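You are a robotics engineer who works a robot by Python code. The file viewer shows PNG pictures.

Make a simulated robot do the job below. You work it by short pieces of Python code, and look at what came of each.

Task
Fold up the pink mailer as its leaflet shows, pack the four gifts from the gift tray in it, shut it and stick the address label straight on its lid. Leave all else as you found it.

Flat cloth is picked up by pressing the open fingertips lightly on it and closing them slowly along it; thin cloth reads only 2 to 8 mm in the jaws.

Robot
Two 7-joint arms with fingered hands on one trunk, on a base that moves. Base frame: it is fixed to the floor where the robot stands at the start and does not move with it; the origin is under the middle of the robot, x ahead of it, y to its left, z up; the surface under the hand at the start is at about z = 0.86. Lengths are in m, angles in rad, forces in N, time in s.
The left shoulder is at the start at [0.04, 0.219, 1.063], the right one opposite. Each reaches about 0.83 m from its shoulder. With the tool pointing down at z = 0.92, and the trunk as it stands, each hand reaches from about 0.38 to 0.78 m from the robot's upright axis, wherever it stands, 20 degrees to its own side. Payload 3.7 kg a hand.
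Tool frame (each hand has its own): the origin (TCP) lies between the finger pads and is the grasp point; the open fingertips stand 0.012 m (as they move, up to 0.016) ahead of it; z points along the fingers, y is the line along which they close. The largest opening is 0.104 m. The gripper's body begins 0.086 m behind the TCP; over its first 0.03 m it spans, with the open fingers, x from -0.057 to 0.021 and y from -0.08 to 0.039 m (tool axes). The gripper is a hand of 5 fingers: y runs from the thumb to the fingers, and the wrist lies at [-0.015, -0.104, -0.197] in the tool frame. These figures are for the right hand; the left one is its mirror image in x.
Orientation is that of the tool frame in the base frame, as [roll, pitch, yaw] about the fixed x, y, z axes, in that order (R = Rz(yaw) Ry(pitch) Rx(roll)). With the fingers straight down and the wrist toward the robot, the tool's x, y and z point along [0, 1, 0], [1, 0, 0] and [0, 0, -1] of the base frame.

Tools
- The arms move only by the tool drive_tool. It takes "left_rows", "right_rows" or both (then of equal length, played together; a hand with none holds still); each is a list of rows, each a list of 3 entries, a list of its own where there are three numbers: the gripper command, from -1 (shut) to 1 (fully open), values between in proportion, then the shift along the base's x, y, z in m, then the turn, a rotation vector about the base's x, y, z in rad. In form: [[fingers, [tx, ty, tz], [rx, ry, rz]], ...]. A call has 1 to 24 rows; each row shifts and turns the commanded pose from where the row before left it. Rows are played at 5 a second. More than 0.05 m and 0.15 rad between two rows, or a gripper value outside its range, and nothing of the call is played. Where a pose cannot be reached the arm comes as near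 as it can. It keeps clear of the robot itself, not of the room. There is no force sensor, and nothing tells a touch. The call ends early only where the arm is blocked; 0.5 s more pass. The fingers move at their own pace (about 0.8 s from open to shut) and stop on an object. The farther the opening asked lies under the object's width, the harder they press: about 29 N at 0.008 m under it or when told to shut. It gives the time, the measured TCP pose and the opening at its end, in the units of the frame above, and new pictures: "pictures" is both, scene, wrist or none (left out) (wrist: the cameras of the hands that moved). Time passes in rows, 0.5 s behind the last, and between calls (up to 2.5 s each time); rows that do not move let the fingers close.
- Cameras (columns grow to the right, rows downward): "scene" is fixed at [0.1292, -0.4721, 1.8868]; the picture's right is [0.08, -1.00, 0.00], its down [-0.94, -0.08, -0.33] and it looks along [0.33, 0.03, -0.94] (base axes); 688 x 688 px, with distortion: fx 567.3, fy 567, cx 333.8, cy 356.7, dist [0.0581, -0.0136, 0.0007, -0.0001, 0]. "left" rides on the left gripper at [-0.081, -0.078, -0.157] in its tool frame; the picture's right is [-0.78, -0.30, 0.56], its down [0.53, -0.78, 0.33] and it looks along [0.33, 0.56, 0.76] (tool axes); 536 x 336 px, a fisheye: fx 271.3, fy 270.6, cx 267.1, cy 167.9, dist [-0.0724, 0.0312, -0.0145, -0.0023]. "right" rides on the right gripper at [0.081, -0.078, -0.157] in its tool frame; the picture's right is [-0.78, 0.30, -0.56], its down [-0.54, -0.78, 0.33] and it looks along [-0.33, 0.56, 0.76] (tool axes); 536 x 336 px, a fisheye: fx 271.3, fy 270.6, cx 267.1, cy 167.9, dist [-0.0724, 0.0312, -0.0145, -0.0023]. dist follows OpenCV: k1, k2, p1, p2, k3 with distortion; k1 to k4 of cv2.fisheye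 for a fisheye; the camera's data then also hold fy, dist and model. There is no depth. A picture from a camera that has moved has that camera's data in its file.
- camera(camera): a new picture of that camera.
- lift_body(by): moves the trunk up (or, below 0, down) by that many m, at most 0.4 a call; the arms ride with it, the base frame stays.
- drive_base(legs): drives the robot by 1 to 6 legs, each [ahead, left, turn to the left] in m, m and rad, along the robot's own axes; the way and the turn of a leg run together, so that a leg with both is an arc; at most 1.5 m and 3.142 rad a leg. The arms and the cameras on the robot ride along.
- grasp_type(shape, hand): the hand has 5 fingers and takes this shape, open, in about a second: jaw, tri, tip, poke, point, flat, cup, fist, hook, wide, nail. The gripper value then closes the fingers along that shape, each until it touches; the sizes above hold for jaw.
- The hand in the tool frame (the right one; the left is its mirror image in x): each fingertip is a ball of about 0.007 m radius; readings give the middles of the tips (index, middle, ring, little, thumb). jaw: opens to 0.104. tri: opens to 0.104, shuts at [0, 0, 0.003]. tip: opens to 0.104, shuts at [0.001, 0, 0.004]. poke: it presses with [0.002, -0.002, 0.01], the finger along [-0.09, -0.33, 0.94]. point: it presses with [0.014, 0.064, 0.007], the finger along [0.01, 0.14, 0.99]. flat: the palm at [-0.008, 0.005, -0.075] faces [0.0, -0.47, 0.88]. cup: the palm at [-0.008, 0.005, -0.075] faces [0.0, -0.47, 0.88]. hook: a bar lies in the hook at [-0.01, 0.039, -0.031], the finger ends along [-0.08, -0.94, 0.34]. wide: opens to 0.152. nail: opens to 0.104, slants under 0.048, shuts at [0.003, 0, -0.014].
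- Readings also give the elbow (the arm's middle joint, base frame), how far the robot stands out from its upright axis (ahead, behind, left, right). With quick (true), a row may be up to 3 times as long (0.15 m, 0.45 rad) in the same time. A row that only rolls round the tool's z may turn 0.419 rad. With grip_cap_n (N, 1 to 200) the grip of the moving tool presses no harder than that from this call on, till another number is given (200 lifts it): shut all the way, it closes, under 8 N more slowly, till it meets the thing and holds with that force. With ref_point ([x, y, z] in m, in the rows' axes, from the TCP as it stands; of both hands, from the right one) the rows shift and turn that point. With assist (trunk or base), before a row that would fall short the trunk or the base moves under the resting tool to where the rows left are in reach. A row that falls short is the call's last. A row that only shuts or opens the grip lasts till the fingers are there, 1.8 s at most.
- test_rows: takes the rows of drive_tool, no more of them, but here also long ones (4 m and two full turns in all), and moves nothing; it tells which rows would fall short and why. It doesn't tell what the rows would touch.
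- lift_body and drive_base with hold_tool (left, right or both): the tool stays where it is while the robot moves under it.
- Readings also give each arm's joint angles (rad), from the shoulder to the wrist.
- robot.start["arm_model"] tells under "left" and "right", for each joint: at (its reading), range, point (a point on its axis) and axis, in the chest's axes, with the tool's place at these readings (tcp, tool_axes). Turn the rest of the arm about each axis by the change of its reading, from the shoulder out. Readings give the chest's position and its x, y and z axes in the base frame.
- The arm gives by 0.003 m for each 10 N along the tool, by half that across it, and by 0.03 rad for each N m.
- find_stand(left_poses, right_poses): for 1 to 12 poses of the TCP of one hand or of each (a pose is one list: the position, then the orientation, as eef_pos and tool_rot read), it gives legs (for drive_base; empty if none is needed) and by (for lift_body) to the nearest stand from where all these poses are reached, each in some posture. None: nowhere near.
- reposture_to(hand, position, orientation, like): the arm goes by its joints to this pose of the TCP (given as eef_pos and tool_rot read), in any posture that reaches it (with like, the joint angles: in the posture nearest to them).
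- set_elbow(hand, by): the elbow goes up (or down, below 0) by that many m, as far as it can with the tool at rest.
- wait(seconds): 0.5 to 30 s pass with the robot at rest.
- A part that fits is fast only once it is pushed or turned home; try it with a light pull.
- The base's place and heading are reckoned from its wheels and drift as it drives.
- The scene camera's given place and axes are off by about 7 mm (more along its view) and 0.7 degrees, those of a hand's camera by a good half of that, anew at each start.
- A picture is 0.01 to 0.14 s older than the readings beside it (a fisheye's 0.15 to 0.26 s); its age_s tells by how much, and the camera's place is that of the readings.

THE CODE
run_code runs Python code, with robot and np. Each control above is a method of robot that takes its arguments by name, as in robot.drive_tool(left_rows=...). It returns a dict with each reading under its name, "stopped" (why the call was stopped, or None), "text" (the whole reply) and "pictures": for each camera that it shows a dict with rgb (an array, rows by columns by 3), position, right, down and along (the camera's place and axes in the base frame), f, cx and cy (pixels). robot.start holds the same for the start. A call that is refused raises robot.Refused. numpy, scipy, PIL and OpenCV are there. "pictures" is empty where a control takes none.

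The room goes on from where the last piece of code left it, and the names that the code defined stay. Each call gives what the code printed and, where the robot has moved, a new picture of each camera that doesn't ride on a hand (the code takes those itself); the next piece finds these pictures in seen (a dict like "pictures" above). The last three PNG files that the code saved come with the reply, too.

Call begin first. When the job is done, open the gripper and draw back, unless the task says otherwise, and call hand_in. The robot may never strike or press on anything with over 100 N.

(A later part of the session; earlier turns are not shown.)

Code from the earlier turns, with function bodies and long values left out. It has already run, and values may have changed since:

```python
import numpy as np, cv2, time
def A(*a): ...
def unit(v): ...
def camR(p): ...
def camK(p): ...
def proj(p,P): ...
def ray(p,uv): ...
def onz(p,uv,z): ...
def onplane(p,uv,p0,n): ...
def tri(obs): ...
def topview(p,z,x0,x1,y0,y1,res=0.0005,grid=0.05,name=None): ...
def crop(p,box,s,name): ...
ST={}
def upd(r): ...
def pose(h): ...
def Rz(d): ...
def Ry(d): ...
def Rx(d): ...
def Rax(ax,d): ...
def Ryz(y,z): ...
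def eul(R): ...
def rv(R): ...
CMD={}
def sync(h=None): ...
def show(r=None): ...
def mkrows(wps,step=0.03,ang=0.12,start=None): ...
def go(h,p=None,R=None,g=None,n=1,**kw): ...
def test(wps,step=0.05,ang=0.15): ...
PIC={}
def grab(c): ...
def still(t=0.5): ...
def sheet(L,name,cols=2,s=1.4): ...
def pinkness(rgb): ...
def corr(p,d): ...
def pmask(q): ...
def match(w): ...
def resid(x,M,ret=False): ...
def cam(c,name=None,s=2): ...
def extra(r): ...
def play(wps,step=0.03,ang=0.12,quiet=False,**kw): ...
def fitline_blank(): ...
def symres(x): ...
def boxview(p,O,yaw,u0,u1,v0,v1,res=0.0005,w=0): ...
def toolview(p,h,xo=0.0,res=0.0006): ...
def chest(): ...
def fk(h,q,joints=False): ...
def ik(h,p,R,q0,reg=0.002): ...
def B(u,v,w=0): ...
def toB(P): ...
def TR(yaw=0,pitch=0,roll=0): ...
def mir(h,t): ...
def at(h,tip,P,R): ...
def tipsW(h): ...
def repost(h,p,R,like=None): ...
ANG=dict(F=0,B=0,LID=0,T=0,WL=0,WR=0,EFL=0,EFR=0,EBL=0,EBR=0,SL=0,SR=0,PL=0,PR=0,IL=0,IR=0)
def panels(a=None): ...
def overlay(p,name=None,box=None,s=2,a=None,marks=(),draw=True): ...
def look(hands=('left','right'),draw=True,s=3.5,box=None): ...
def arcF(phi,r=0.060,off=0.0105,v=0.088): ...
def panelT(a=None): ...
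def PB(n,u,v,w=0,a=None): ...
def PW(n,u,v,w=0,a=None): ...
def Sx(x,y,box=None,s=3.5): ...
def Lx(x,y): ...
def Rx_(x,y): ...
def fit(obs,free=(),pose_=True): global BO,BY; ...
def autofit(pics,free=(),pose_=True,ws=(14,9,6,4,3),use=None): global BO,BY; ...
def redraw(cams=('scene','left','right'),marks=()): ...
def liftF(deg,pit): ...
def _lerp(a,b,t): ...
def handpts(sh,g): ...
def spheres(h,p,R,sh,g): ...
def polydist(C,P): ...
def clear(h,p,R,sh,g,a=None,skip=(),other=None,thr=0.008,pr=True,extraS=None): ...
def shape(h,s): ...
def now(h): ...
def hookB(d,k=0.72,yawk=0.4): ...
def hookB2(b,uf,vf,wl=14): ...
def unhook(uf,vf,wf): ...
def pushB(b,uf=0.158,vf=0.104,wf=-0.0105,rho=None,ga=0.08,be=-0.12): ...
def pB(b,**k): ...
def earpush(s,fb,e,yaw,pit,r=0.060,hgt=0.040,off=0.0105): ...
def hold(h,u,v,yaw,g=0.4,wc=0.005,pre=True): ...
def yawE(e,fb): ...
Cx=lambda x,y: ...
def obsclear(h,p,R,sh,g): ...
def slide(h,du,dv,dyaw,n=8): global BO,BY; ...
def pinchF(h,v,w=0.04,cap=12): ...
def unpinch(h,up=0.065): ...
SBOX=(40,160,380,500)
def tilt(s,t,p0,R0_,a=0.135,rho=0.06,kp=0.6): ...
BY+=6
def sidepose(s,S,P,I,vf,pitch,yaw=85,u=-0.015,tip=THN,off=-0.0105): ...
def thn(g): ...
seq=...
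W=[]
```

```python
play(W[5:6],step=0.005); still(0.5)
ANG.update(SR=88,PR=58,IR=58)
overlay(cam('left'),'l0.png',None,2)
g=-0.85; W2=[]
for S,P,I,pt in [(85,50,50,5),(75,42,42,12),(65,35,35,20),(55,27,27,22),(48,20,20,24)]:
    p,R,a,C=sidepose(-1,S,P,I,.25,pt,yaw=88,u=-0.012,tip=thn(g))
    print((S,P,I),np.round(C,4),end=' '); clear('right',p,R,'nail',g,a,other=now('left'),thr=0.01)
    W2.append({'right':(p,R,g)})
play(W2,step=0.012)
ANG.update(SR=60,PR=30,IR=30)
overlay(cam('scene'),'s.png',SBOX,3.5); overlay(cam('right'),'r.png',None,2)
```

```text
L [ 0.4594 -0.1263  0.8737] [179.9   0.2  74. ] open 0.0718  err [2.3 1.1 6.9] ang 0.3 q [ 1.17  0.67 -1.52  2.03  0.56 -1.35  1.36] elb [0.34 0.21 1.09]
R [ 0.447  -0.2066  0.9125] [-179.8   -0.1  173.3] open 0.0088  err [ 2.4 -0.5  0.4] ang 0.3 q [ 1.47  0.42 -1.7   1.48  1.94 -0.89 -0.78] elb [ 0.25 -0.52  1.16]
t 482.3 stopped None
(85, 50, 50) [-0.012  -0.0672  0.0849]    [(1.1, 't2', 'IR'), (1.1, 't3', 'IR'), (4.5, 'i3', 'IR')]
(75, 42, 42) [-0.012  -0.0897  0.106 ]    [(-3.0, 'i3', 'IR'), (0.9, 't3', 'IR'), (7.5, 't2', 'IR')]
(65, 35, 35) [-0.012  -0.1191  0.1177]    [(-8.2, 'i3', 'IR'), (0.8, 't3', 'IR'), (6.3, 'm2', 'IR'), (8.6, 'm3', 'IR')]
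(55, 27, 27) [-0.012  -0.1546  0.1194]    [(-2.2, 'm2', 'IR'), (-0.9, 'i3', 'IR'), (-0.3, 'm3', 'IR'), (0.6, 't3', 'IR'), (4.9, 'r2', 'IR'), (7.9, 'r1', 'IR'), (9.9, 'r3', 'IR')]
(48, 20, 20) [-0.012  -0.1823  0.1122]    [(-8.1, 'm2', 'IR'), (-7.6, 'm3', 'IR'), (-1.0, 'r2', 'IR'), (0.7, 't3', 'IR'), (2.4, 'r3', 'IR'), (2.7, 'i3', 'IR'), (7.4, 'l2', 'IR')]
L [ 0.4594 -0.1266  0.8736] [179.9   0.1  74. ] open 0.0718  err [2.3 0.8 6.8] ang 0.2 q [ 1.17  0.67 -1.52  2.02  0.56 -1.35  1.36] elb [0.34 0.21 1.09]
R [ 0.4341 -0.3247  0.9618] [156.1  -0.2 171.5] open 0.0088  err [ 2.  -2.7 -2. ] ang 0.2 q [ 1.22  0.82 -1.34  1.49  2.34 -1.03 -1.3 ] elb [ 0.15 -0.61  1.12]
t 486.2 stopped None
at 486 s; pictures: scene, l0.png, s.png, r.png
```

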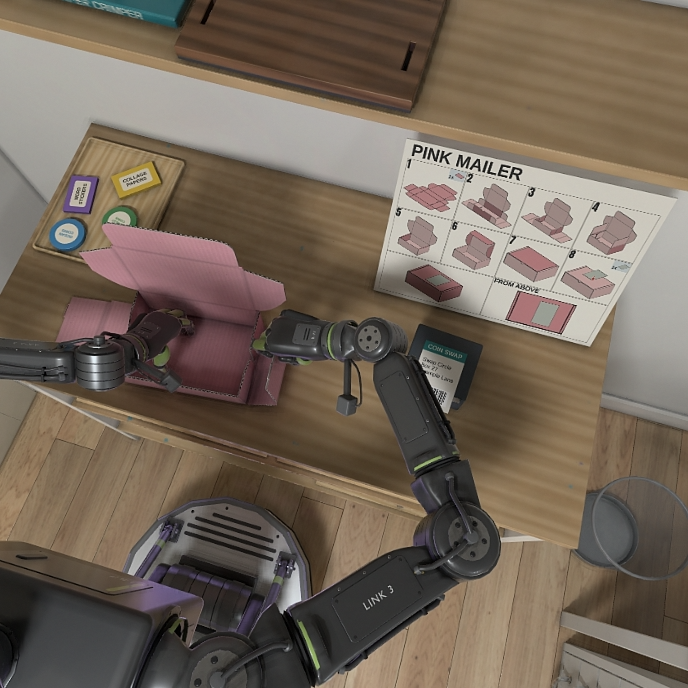

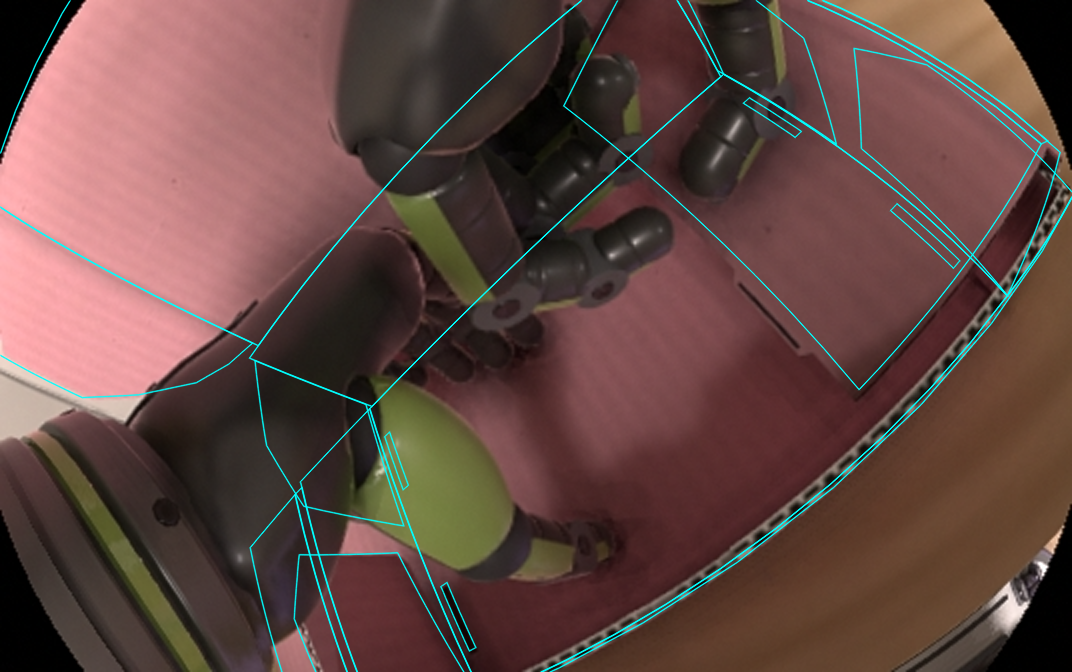

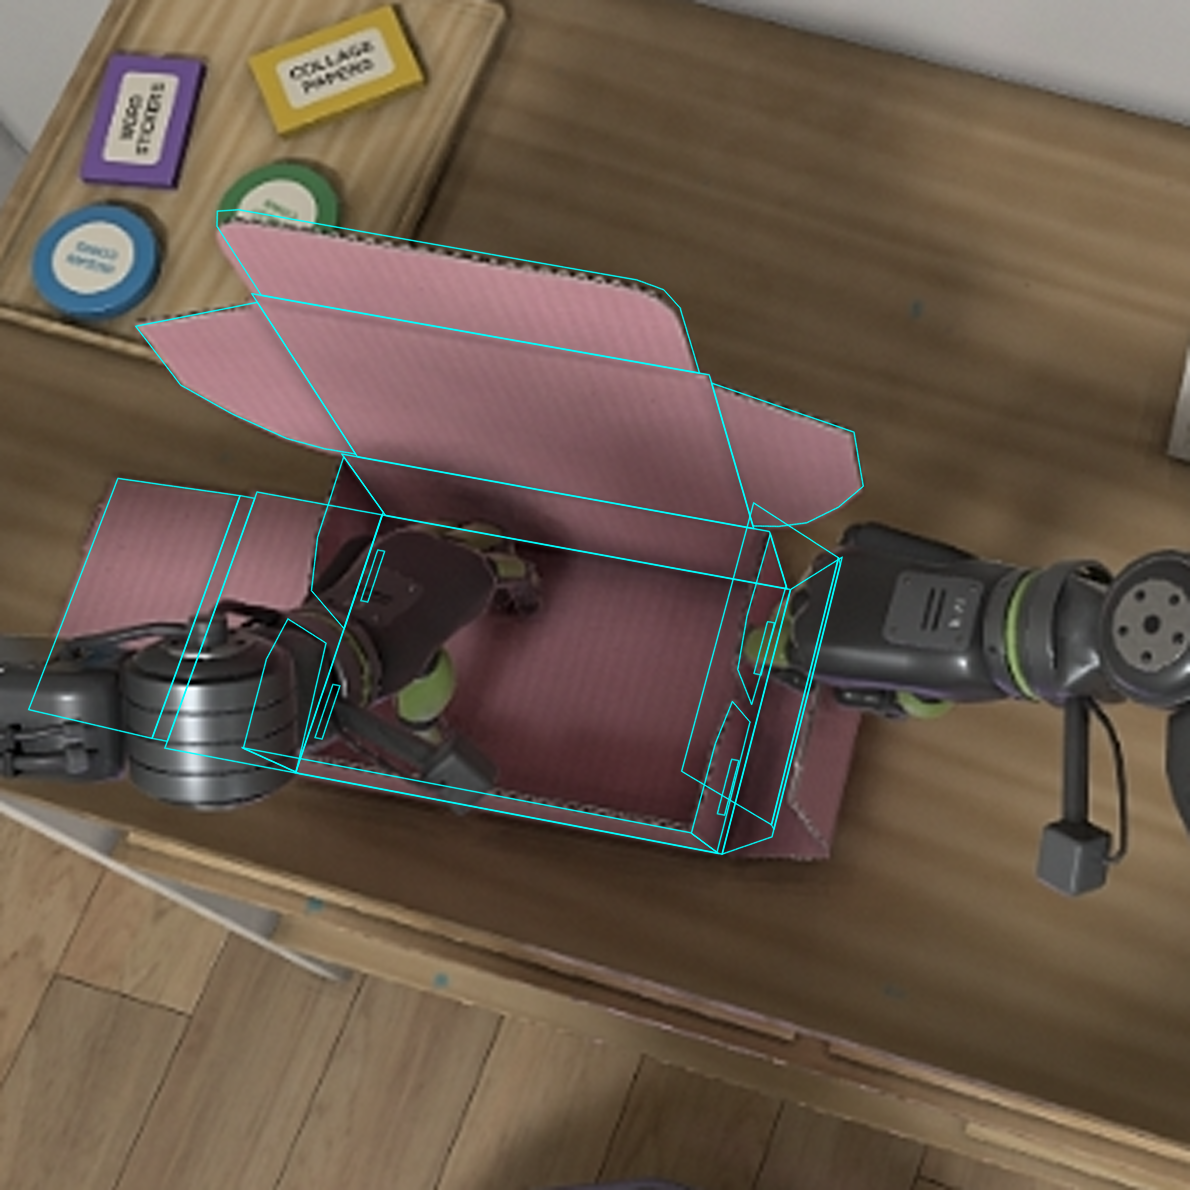

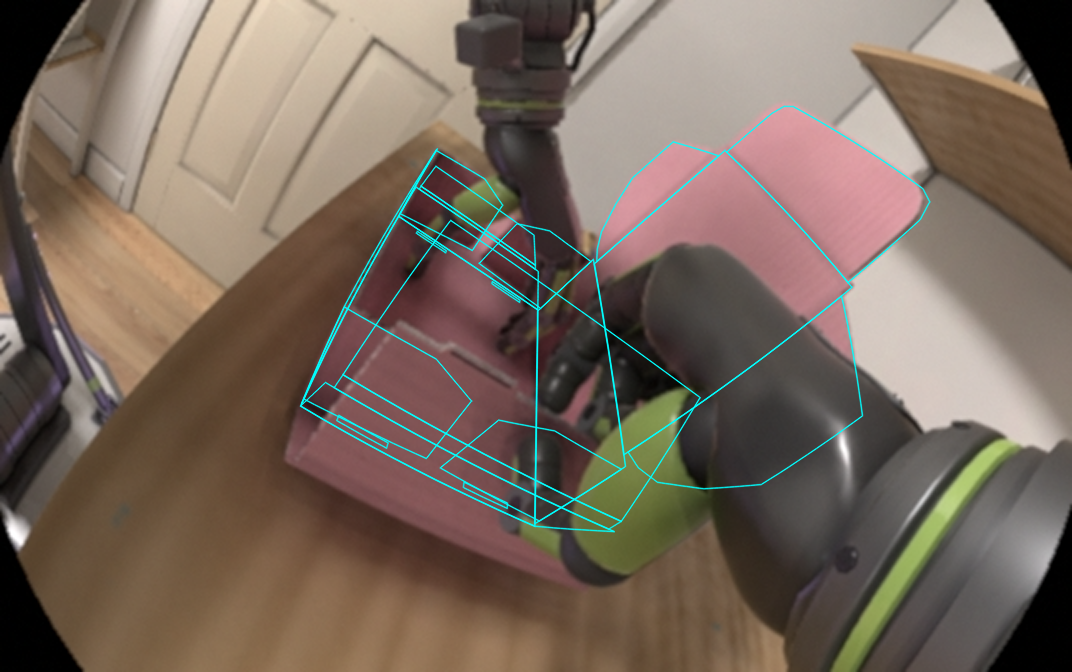

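```python
p,R=CMD['right']
go('right',p+Rz(BY)@A(0,-0.015,0.04),step=0.012)
ANG.update(SR=32,PR=37,IR=37)
look(draw=False)
```

```text
L [ 0.4594 -0.1266  0.8736] [179.9   0.1  74. ] open 0.0718  err [2.3 0.8 6.8] ang 0.2 q [ 1.17  0.67 -1.52  2.03  0.56 -1.35  1.36] elb [0.34 0.21 1.09]
R [ 0.4328 -0.3386  1.0009] [156.1  -0.2 171.5] open 0.0087  err [ 2.4 -1.6 -2.9] ang 0.2 q [ 1.3   0.86 -1.34  1.51  2.38 -1.09 -1.25] elb [ 0.15 -0.62  1.14]
t 487.3 stopped None
at 487 s; pictures: scene, s.png, l.png, r.png
```

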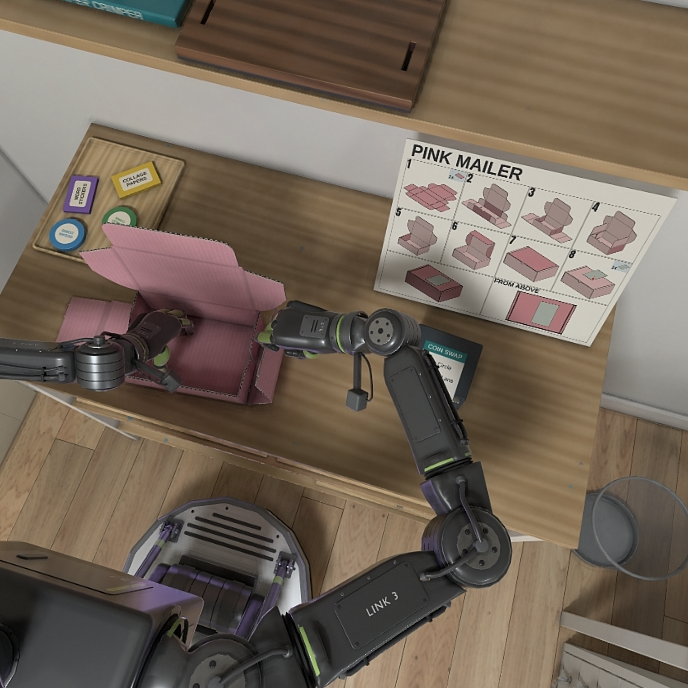

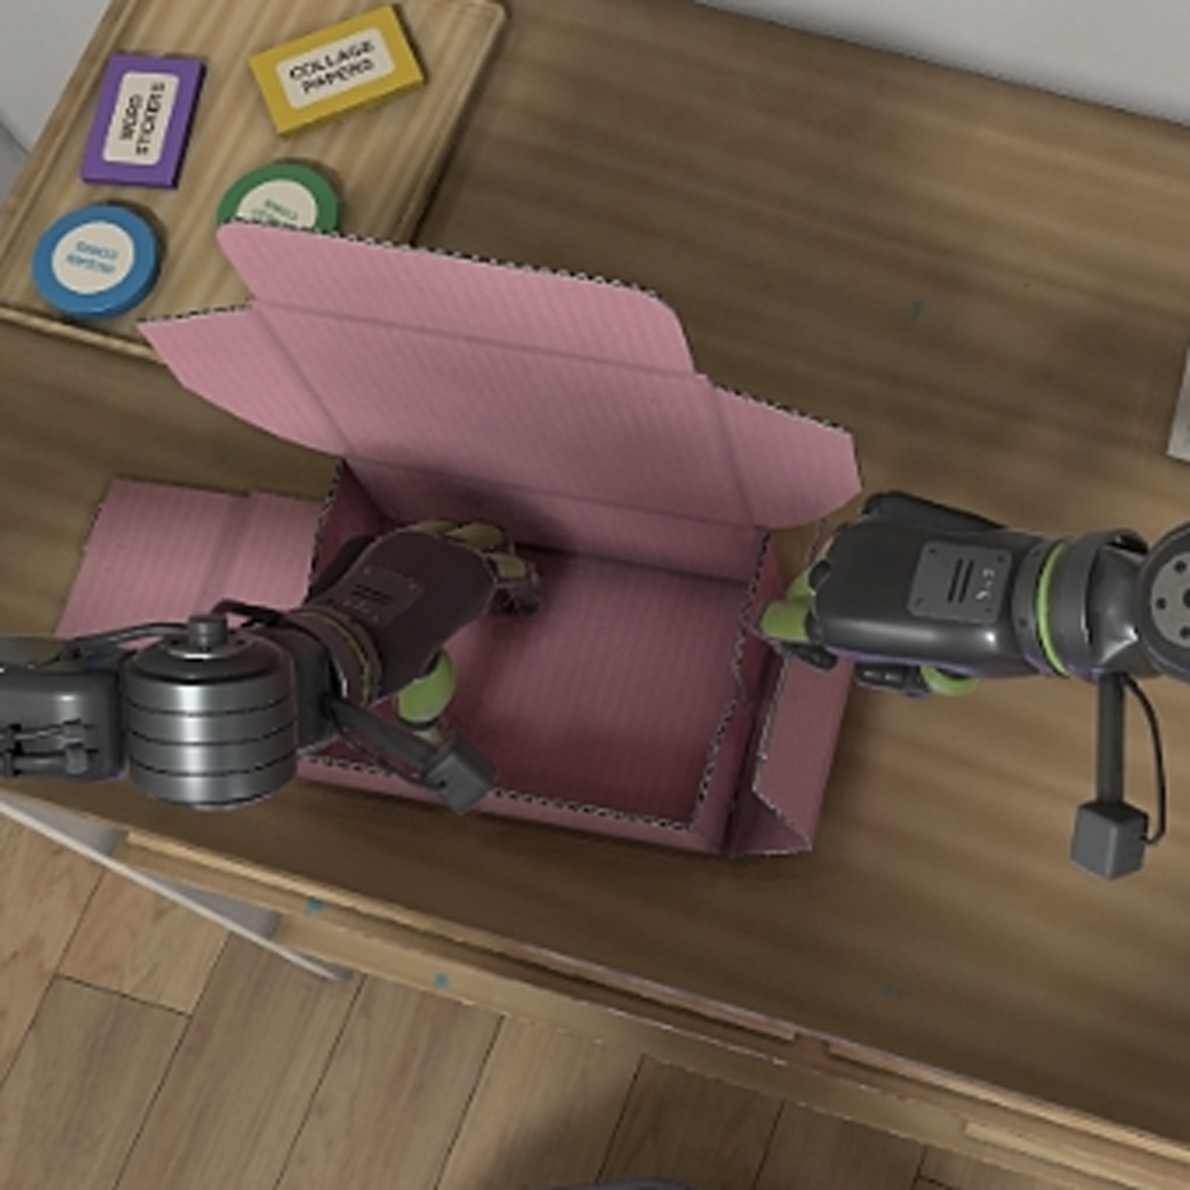

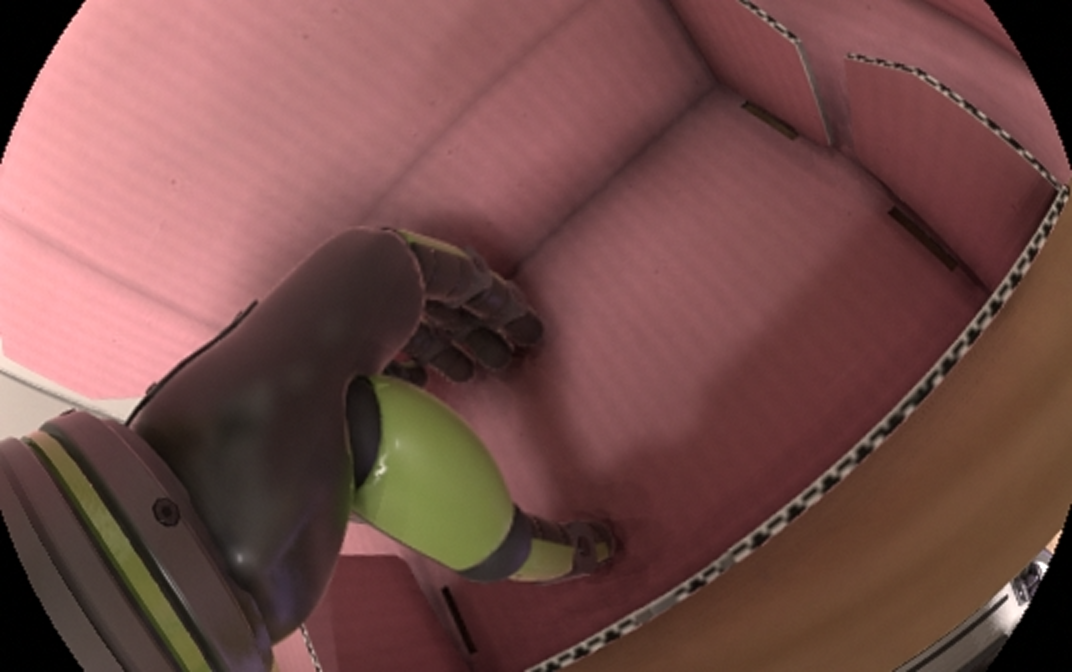

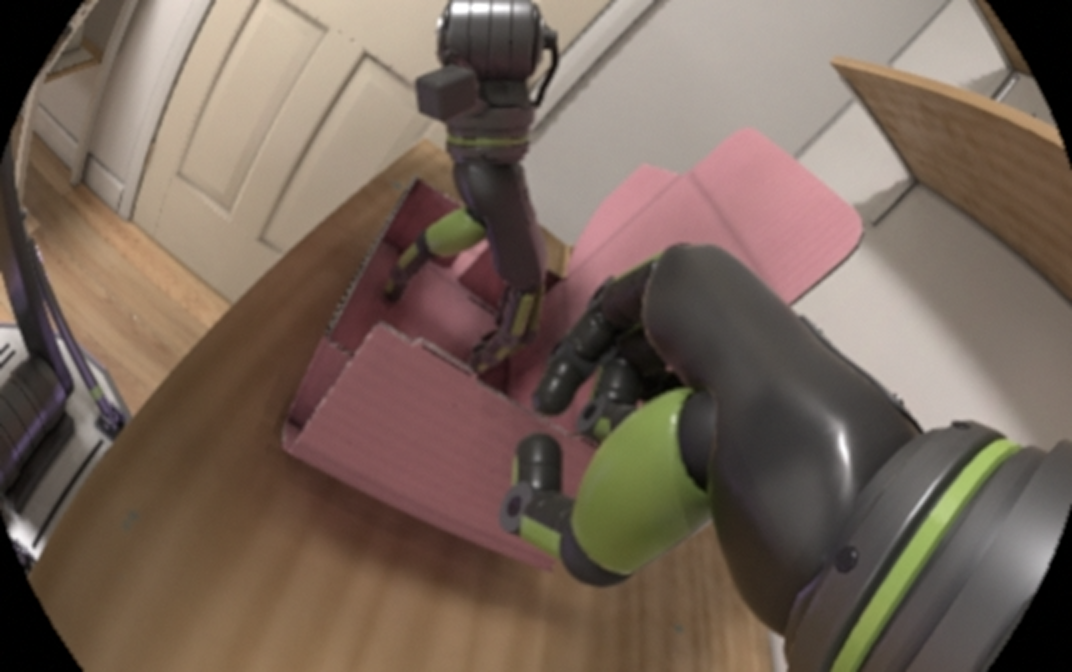

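```python
ANG.update(SR=40,PR=37,IR=37)
obs=[(Sx(810,850),'SR',(-.077,-.191)),(Sx(754,790),'IR',(-.070,-.270)),(Rx_(380,323),'IR',(-.070,-.270)),(Rx_(284,447),'SR',(-.077,-.191)),(Rx_(553,568),'SR',(.077,-.191))]
fit(obs,['SR','PR','IR'],pose_=False)
autofit([PIC['scene'],PIC['right']],['B','LID','T','F','WL','WR'],pose_=True,ws=(6,4,3))
redraw(('scene','right'))
```

```text
BO [ 0.461  -0.1592  0.8608] BY -6.46 {'SR': 45.6, 'PR': 52.1, 'IR': 3.6} res [4.  1.8 0.9 0.4 2.7]
BO [ 0.4583 -0.1603  0.8608] BY -6.15 {'B': 87.0, 'LID': -1.5, 'T': 2.7, 'F': 85.9, 'WL': 8.6, 'WR': 0.6} n 601 med 0.31
at 487 s; pictures: s.png, r.png
```

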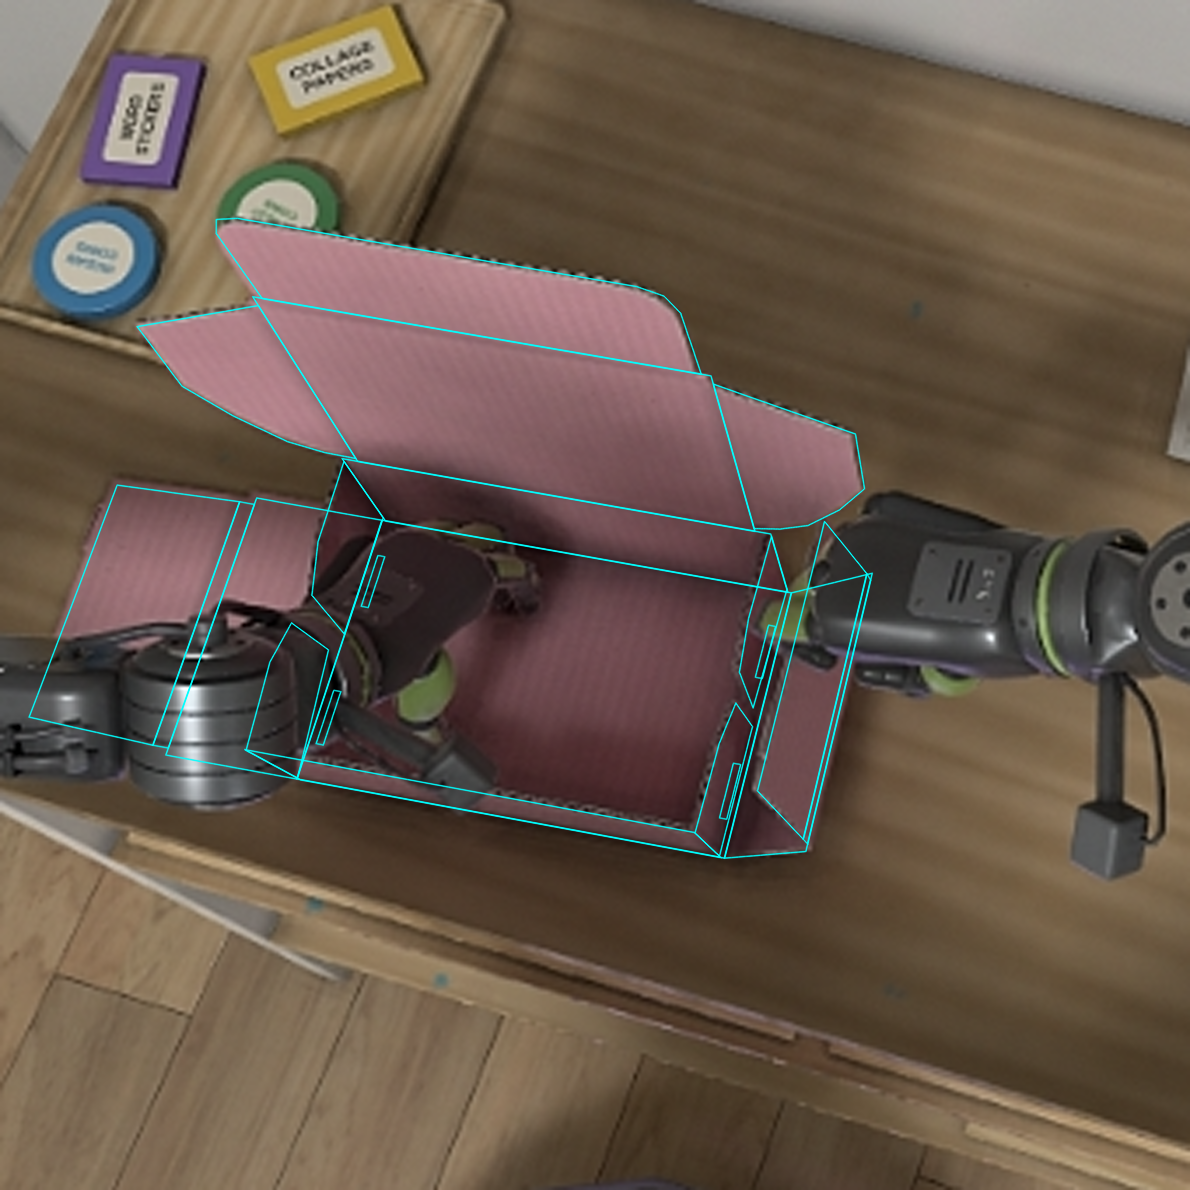

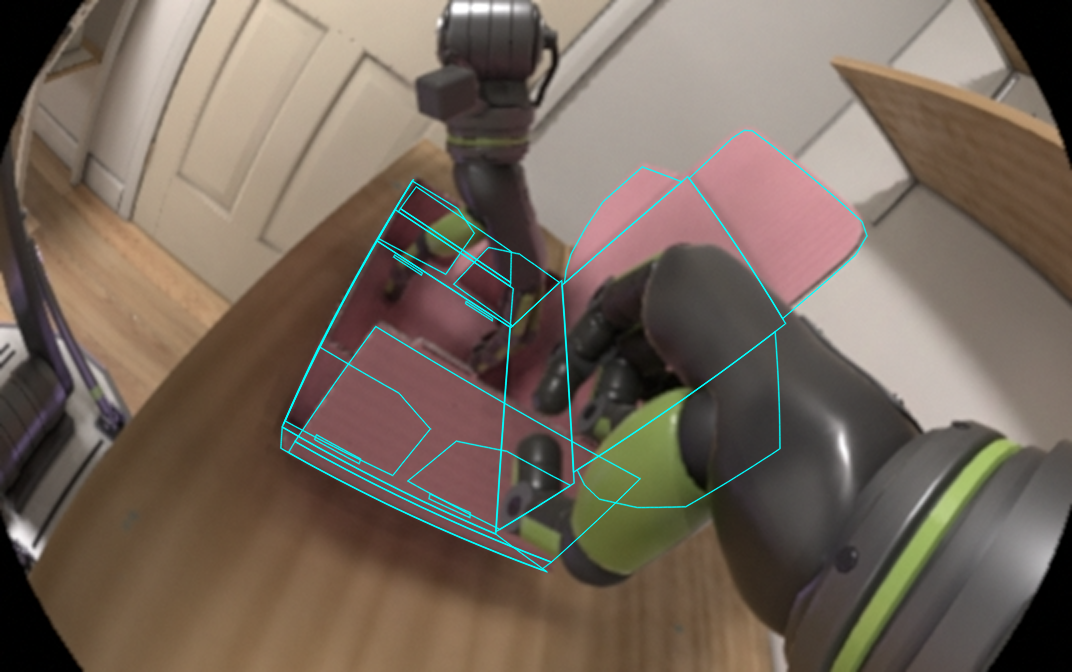

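```python
BO=A(0.461,-0.1592,0.8608); BY=-6.46
ANG.update(SR=45,PR=28,IR=28,B=87.8,LID=-1.3,T=1.5,F=85)
def gj(d): return float(np.clip((d-0.015)/0.052-1,-1,1))   # tip-centre distance -> g
def jawpose(s,Th,Fi=None,pitch=None,g=None,yaw=90,u=-0.008):
    "Th,Fi: (|v|,w) of thumb and finger tip centres"
    h='left' if s>0 else 'right'; Th=np.array(Th)
    if Fi is not None:
        d=np.array(Fi)-Th; pitch=np.degrees(np.arctan2(d[1],-d[0])); g=gj(np.linalg.norm(d))
    R=TR(-s*yaw,pitch); y=0.0075+0.026*(g+1)
    return at(h,A(0,-y,0.003),B(u,s*Th[0],Th[1]),R),R,g,pitch
def wallpt(S,r,off=0.0095):
    t=np.radians(S); return A(0.118+r*np.cos(t)+off*np.sin(t), r*np.sin(t)-off*np.cos(t))
def inpt(S,b,r,off=0.0095):
    return PB('IL',0,0.1996+r,-off,{'SL':S,'PL':b/2,'IL':b/2})[1:]
s=-1; h='right'
WB=[]
p,R,g,pt=jawpose(s,wallpt(45,0.06,0.016),pitch=46,g=1)
for d in (0.10,0.06,0.03,0):
    q=p-R[:,2]*d; print('app',d,np.round(toB(q),3),'obs',obsclear(h,q,R,'jaw',1),end=''); clear(h,q,R,'jaw',1,other=now('left'),thr=0.012); WB.append({h:(q,R,1)})
for S,pt in((48,46),(60,47),(75,49),(90,52)):
    p,R,g,_=jawpose(s,wallpt(S,0.06),pitch=pt,g=1); print('S',S,np.round(toB(p),3),'obs',obsclear(h,p,R,'jaw',1),end=''); clear(h,p,R,'jaw',1,{'SR':S},other=now('left'),thr=0.012); WB.append({h:(p,R,g)})
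WC=[]
for b,r,wt in((40,.055,.06),(56,.055,.058),(75,.055,.054),(95,.055,.05),(115,.055,.045),(135,.054,.04),(150,.052,.035),(165,.05,.03),(180,.048,.027)):
    p,R,g,pt=jawpose(s,wallpt(90,wt),inpt(90,b,r)); print('b',b,'pitch %.0f g %.2f'%(pt,g),np.round(toB(p),3),end=''); clear(h,p,R,'jaw',g,{'SR':90,'PR':max(b,56)/2,'IR':max(b,56)/2},other=now('left'),thr=0.01); WC.append({h:(p,R,g)})
r=test(WB+WC)
```

```text
app 0.1 [-0.008 -0.204  0.145] obs [('printer', 'wrist', 77), ('label', 'wrist', 72)]   []
app 0.06 [-0.008 -0.176  0.118] obs [('printer', 'wrist', 49), ('label', 'wrist', 46)]   []
app 0.03 [-0.008 -0.154  0.097] obs [('printer', 'wrist', 30), ('label', 'wrist', 33)]   []
app 0 [-0.008 -0.133  0.076] obs [('printer', 'wrist', 19), ('label', 'wrist', 28)]   [(0.7, 't2', 'PR'), (0.9, 't2', 'SR'), (1.2, 't3', 'PR'), (1.4, 't3', 'SR'), (1.9, 't2', 'IR'), (2.9, 't3', 'IR'), (5.6, 'l1', 'IR')]
S 48 [-0.008 -0.126  0.083] obs [('printer', 'wrist', 29), ('label', 'wrist', 38)]   [(-4.0, 't2', 'PR'), (-3.5, 't3', 'PR'), (-3.0, 't2', 'IR'), (-2.8, 't3', 'SR'), (-2.5, 't3', 'IR'), (-2.3, 't2', 'SR'), (10.3, 'l1', 'IR')]
S 60 [-0.008 -0.118  0.093] obs [('printer', 'wrist', 38), ('label', 'wrist', 47)]   [(-0.3, 't3', 'SR'), (-0.1, 't3', 'PR'), (0.6, 't2', 'PR'), (1.2, 't2', 'SR'), (1.7, 't2', 'IR'), (2.2, 't3', 'IR'), (10.0, 'i1', 'IR')]
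S 75 [-0.008 -0.106  0.102] obs [('printer', 'wrist', 45), ('label', 'wrist', 56)]   [(1.5, 't3', 'SR'), (3.2, 't3', 'PR'), (5.9, 't2', 'PR'), (5.9, 't2', 'SR'), (8.0, 't2', 'IR'), (8.5, 't3', 'IR')]
S 90 [-0.008 -0.093  0.109] obs [('printer', 'wrist', 49), ('label', 'wrist', 61)]   [(1.6, 't3', 'SR'), (2.5, 't3', 'EFR'), (6.6, 't3', 'PR'), (10.8, 't2', 'PR'), (10.8, 't2', 'SR'), (11.7, 't3', 'EBR')]
b 40 pitch 60 g 0.26 [-0.008 -0.11   0.096]   [(1.2, 't3', 'SR'), (2.1, 't3', 'EFR'), (8.0, 't3', 'PR')]
b 56 pitch 49 g 0.28 [-0.008 -0.103  0.091]   [(-0.6, 'm3', 'IR'), (-0.4, 'i3', 'IR'), (1.3, 't3', 'SR'), (2.2, 't3', 'EFR'), (3.5, 'r3', 'IR'), (9.6, 't3', 'PR')]
b 75 pitch 37 g 0.29 [-0.008 -0.097  0.081]   [(-0.6, 'm3', 'IR'), (-0.5, 'i3', 'IR'), (1.4, 't3', 'SR'), (2.2, 't3', 'EFR'), (3.5, 'r3', 'IR')]
b 95 pitch 25 g 0.23 [-0.008 -0.093  0.069]   [(-0.6, 'm3', 'IR'), (-0.5, 'i3', 'IR'), (1.4, 't3', 'SR'), (2.2, 't3', 'EFR'), (3.3, 'r3', 'IR')]
b 115 pitch 14 g 0.11 [-0.008 -0.093  0.057]   [(-0.6, 'i3', 'IR'), (-0.6, 'm3', 'IR'), (1.4, 't3', 'SR'), (2.2, 't3', 'EFR'), (3.1, 'r3', 'IR'), (9.6, 't2', 'SR')]
b 135 pitch 4 g -0.09 [-0.008 -0.097  0.045]   [(-0.6, 'i3', 'IR'), (-0.6, 'm3', 'IR'), (1.3, 't3', 'SR'), (2.0, 't3', 'EFR'), (2.6, 'r3', 'IR'), (7.6, 't2', 'SR'), (8.4, 't2', 'EFR')]
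b 150 pitch -0 g -0.29 [-0.008 -0.101  0.038]   [(-0.7, 'i3', 'IR'), (-0.7, 'm3', 'IR'), (0.8, 't3', 'SR'), (1.5, 't3', 'EFR'), (1.8, 'r3', 'IR'), (5.0, 't2', 'SR'), (5.8, 't2', 'EFR')]
b 165 pitch -2 g -0.52 [-0.008 -0.107  0.032]   [(-0.8, 'i3', 'IR'), (-0.8, 'm3', 'IR'), (0.2, 't3', 'SR'), (0.7, 'r3', 'IR'), (0.9, 't3', 'EFR'), (3.1, 't2', 'SR'), (3.8, 't2', 'EFR')]
b 180 pitch -4 g -0.76 [-0.008 -0.113  0.029]   [(-0.8, 'i3', 'IR'), (-0.8, 'm3', 'IR'), (-0.4, 't3', 'SR'), (-0.3, 'r3', 'IR'), (0.3, 't3', 'EFR'), (1.3, 't2', 'SR'), (1.7, 'l3', 'IR')]
every row is in reach
right fingertips at the last pose, as now bent (base frame): [[0.44, -0.259, 0.901], [0.45, -0.273, 0.935], [0.466, -0.277, 0.944], [0.477, -0.279, 0.95], [0.438, -0.282, 0.904]]
at 487 s; pictures: scene
```

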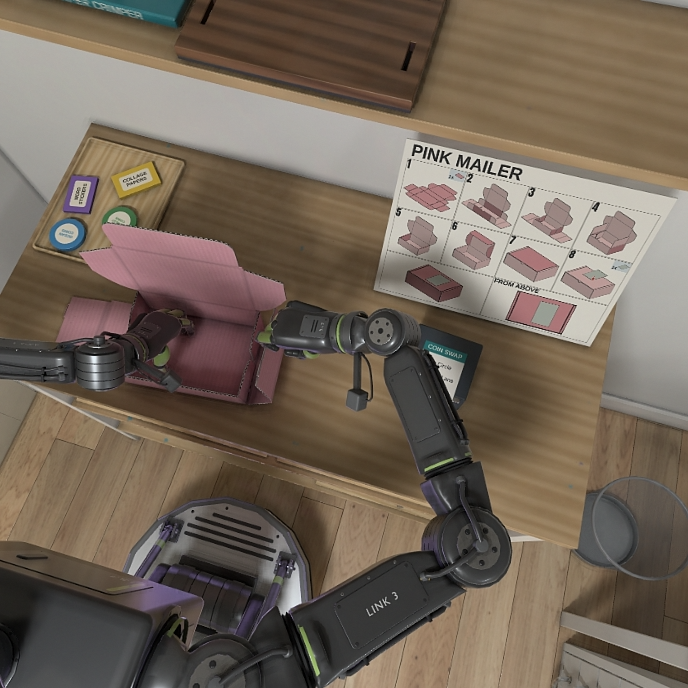

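```python
p,R,g,pt=jawpose(s,(0.185,0.037),pitch=44,g=1)
WA=[]
for d in (0.11,0.06,0.03,0):
    q=p-R[:,2]*d; print('app',d,np.round(toB(q),3),'obs',obsclear(h,q,R,'jaw',1),end=''); clear(h,q,R,'jaw',1,other=now('left'),thr=0.012); WA.append({h:(q,R,1)})
q0=WA[0][h][0]
p0,R0_=CMD[h]
go(h,p0+Rz(BY)@A(0,-0.02,0.03),quiet=True)
shape(h,'jaw'); sync(h)
play(WA[:3],step=0.015)
look(('right',))
```

```text
app 0.11 [-0.008 -0.221  0.16 ] obs [('printer', 'wrist', 98), ('label', 'wrist', 94)]   []
app 0.06 [-0.008 -0.186  0.124] obs [('printer', 'wrist', 62), ('label', 'wrist', 58)]   []
app 0.03 [-0.008 -0.165  0.102] obs [('printer', 'wrist', 41), ('label', 'wrist', 41)]   []
app 0 [-0.008 -0.144  0.08 ] obs [('printer', 'wrist', 25), ('label', 'wrist', 31)]   [(8.6, 'i1', 'IR'), (9.0, 'l1', 'IR'), (9.5, 'l2', 'IR'), (11.1, 't2', 'IR'), (11.1, 't2', 'PR'), (11.1, 't3', 'PR'), (11.2, 't3', 'SR')]
L [ 0.4594 -0.1266  0.8736] [179.9   0.2  74. ] open 0.0718  err [2.3 0.8 6.8] ang 0.2 q [ 1.17  0.67 -1.52  2.03  0.57 -1.36  1.36] elb [0.34 0.21 1.09]
R [ 0.4331 -0.321   0.9607] [136.1   0.1 173.2] open 0.0981  err [-1.4  1.4 -2.2] ang 0.3 q [ 0.88  0.74 -0.94  1.34  2.47 -1.22 -1.52] elb [ 0.13 -0.59  1.05]
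t 491.5 stopped None
at 492 s; pictures: scene, s.png, r.png
```

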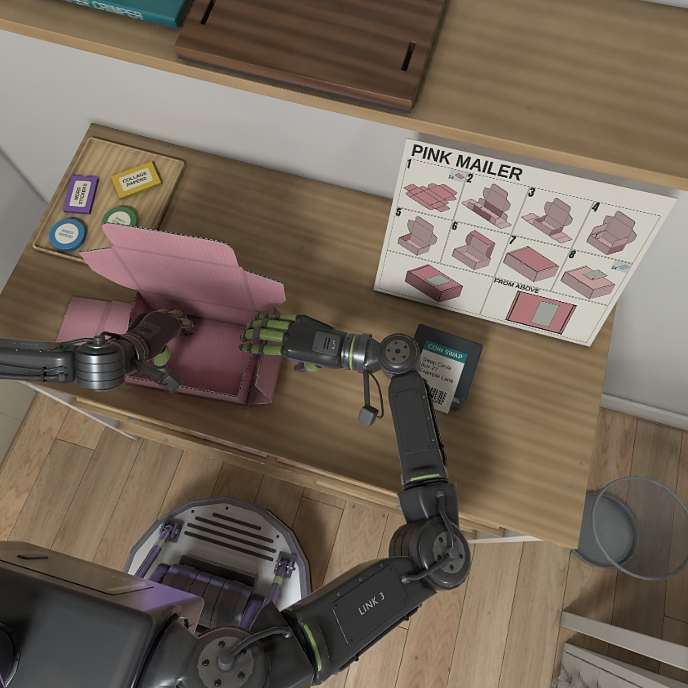

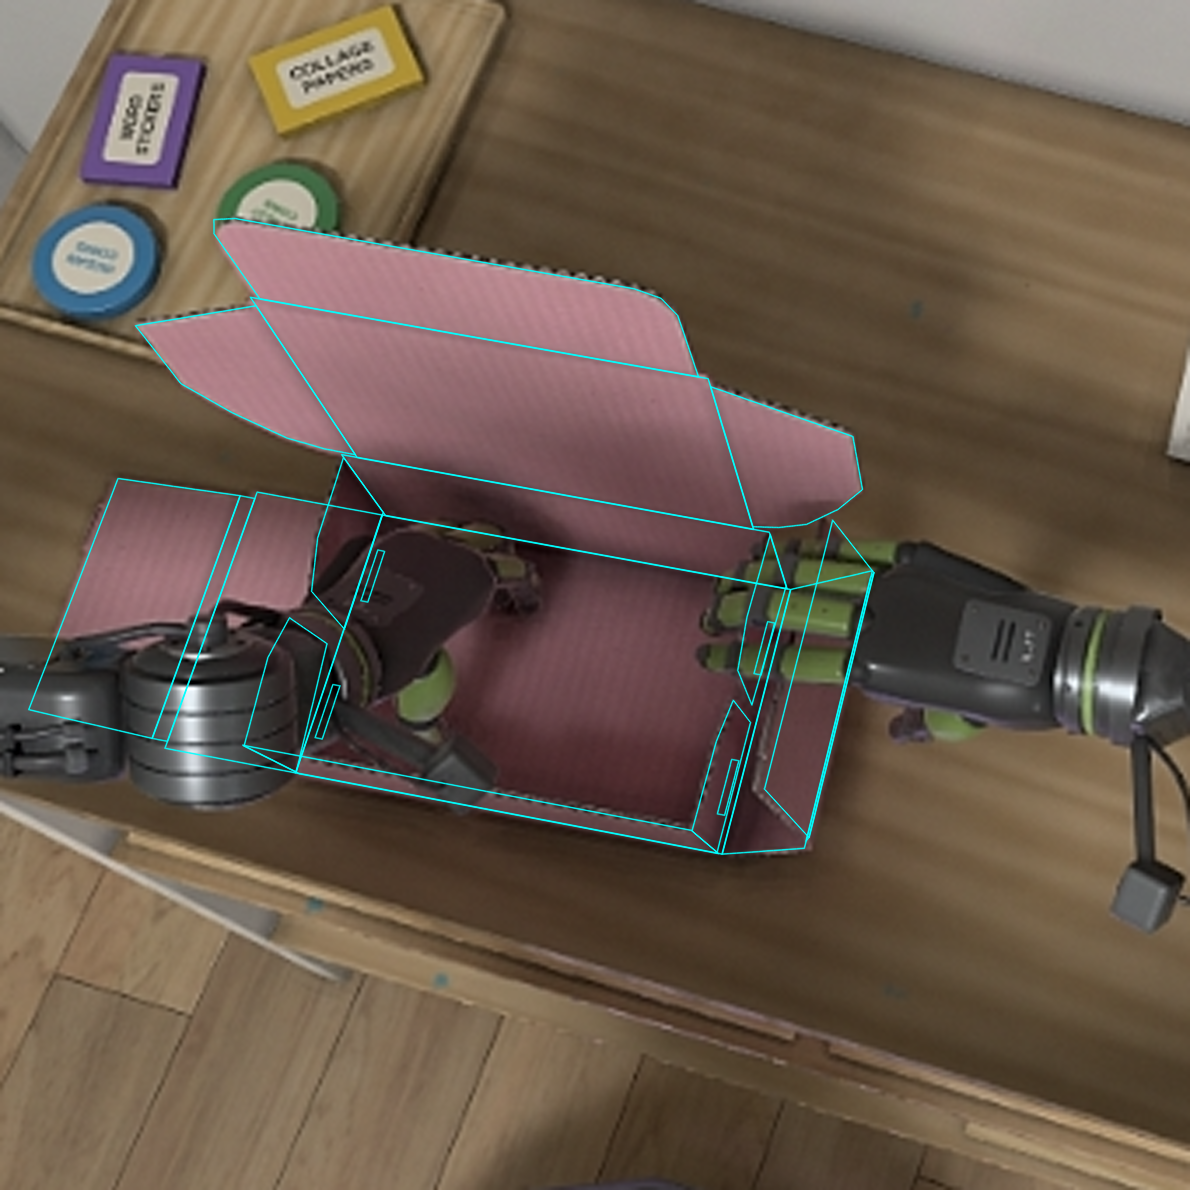

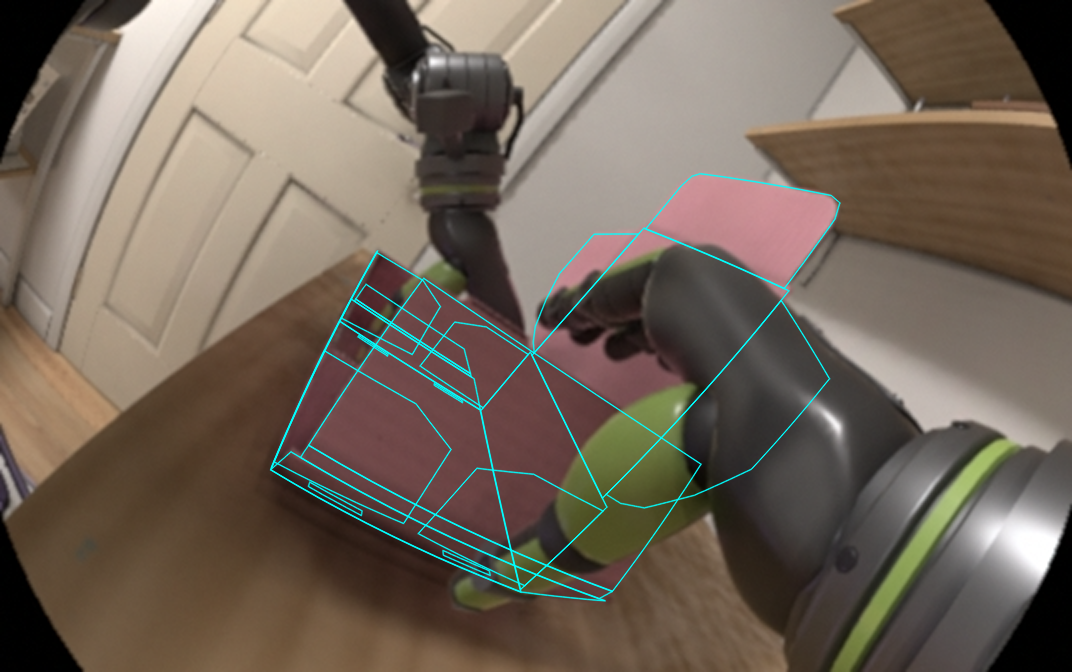

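```python
WB=[WA[3]]
for S,pt,off in((52,46,0.013),(62,47,0.011),(75,49,0.0095),(89,52,0.0095)):
    p,R,g,_=jawpose(s,wallpt(S,0.058,off),pitch=pt,g=1); WB.append({h:(p,R,g)})
play(WB,step=0.008)
ANG.update(SR=89,PR=30,IR=30)
print(np.round(toB(tipsW('right')),4))
look()
```

```text
L [ 0.4594 -0.1266  0.8736] [179.9   0.2  74. ] open 0.0718  err [2.3 0.8 6.8] ang 0.2 q [ 1.17  0.67 -1.52  2.03  0.57 -1.36  1.36] elb [0.34 0.21 1.09]
R [ 0.4417 -0.2499  0.9671] [127.9   0.1 173.5] open 0.0962  err [-0.7  2.  -0.3] ang 0.2 q [ 0.82  0.6  -0.92  1.35  2.5  -1.11 -1.55] elb [ 0.15 -0.55  1.02]
t 494.6 stopped None
[[-0.0148 -0.0549  0.1477]
 [ 0.0026 -0.0527  0.1502]
 [ 0.0193 -0.0552  0.1531]
 [ 0.0337 -0.0729  0.1625]
 [-0.0084 -0.1285  0.0588]]
at 498 s; pictures: scene, s.png, l.png, r.png
```

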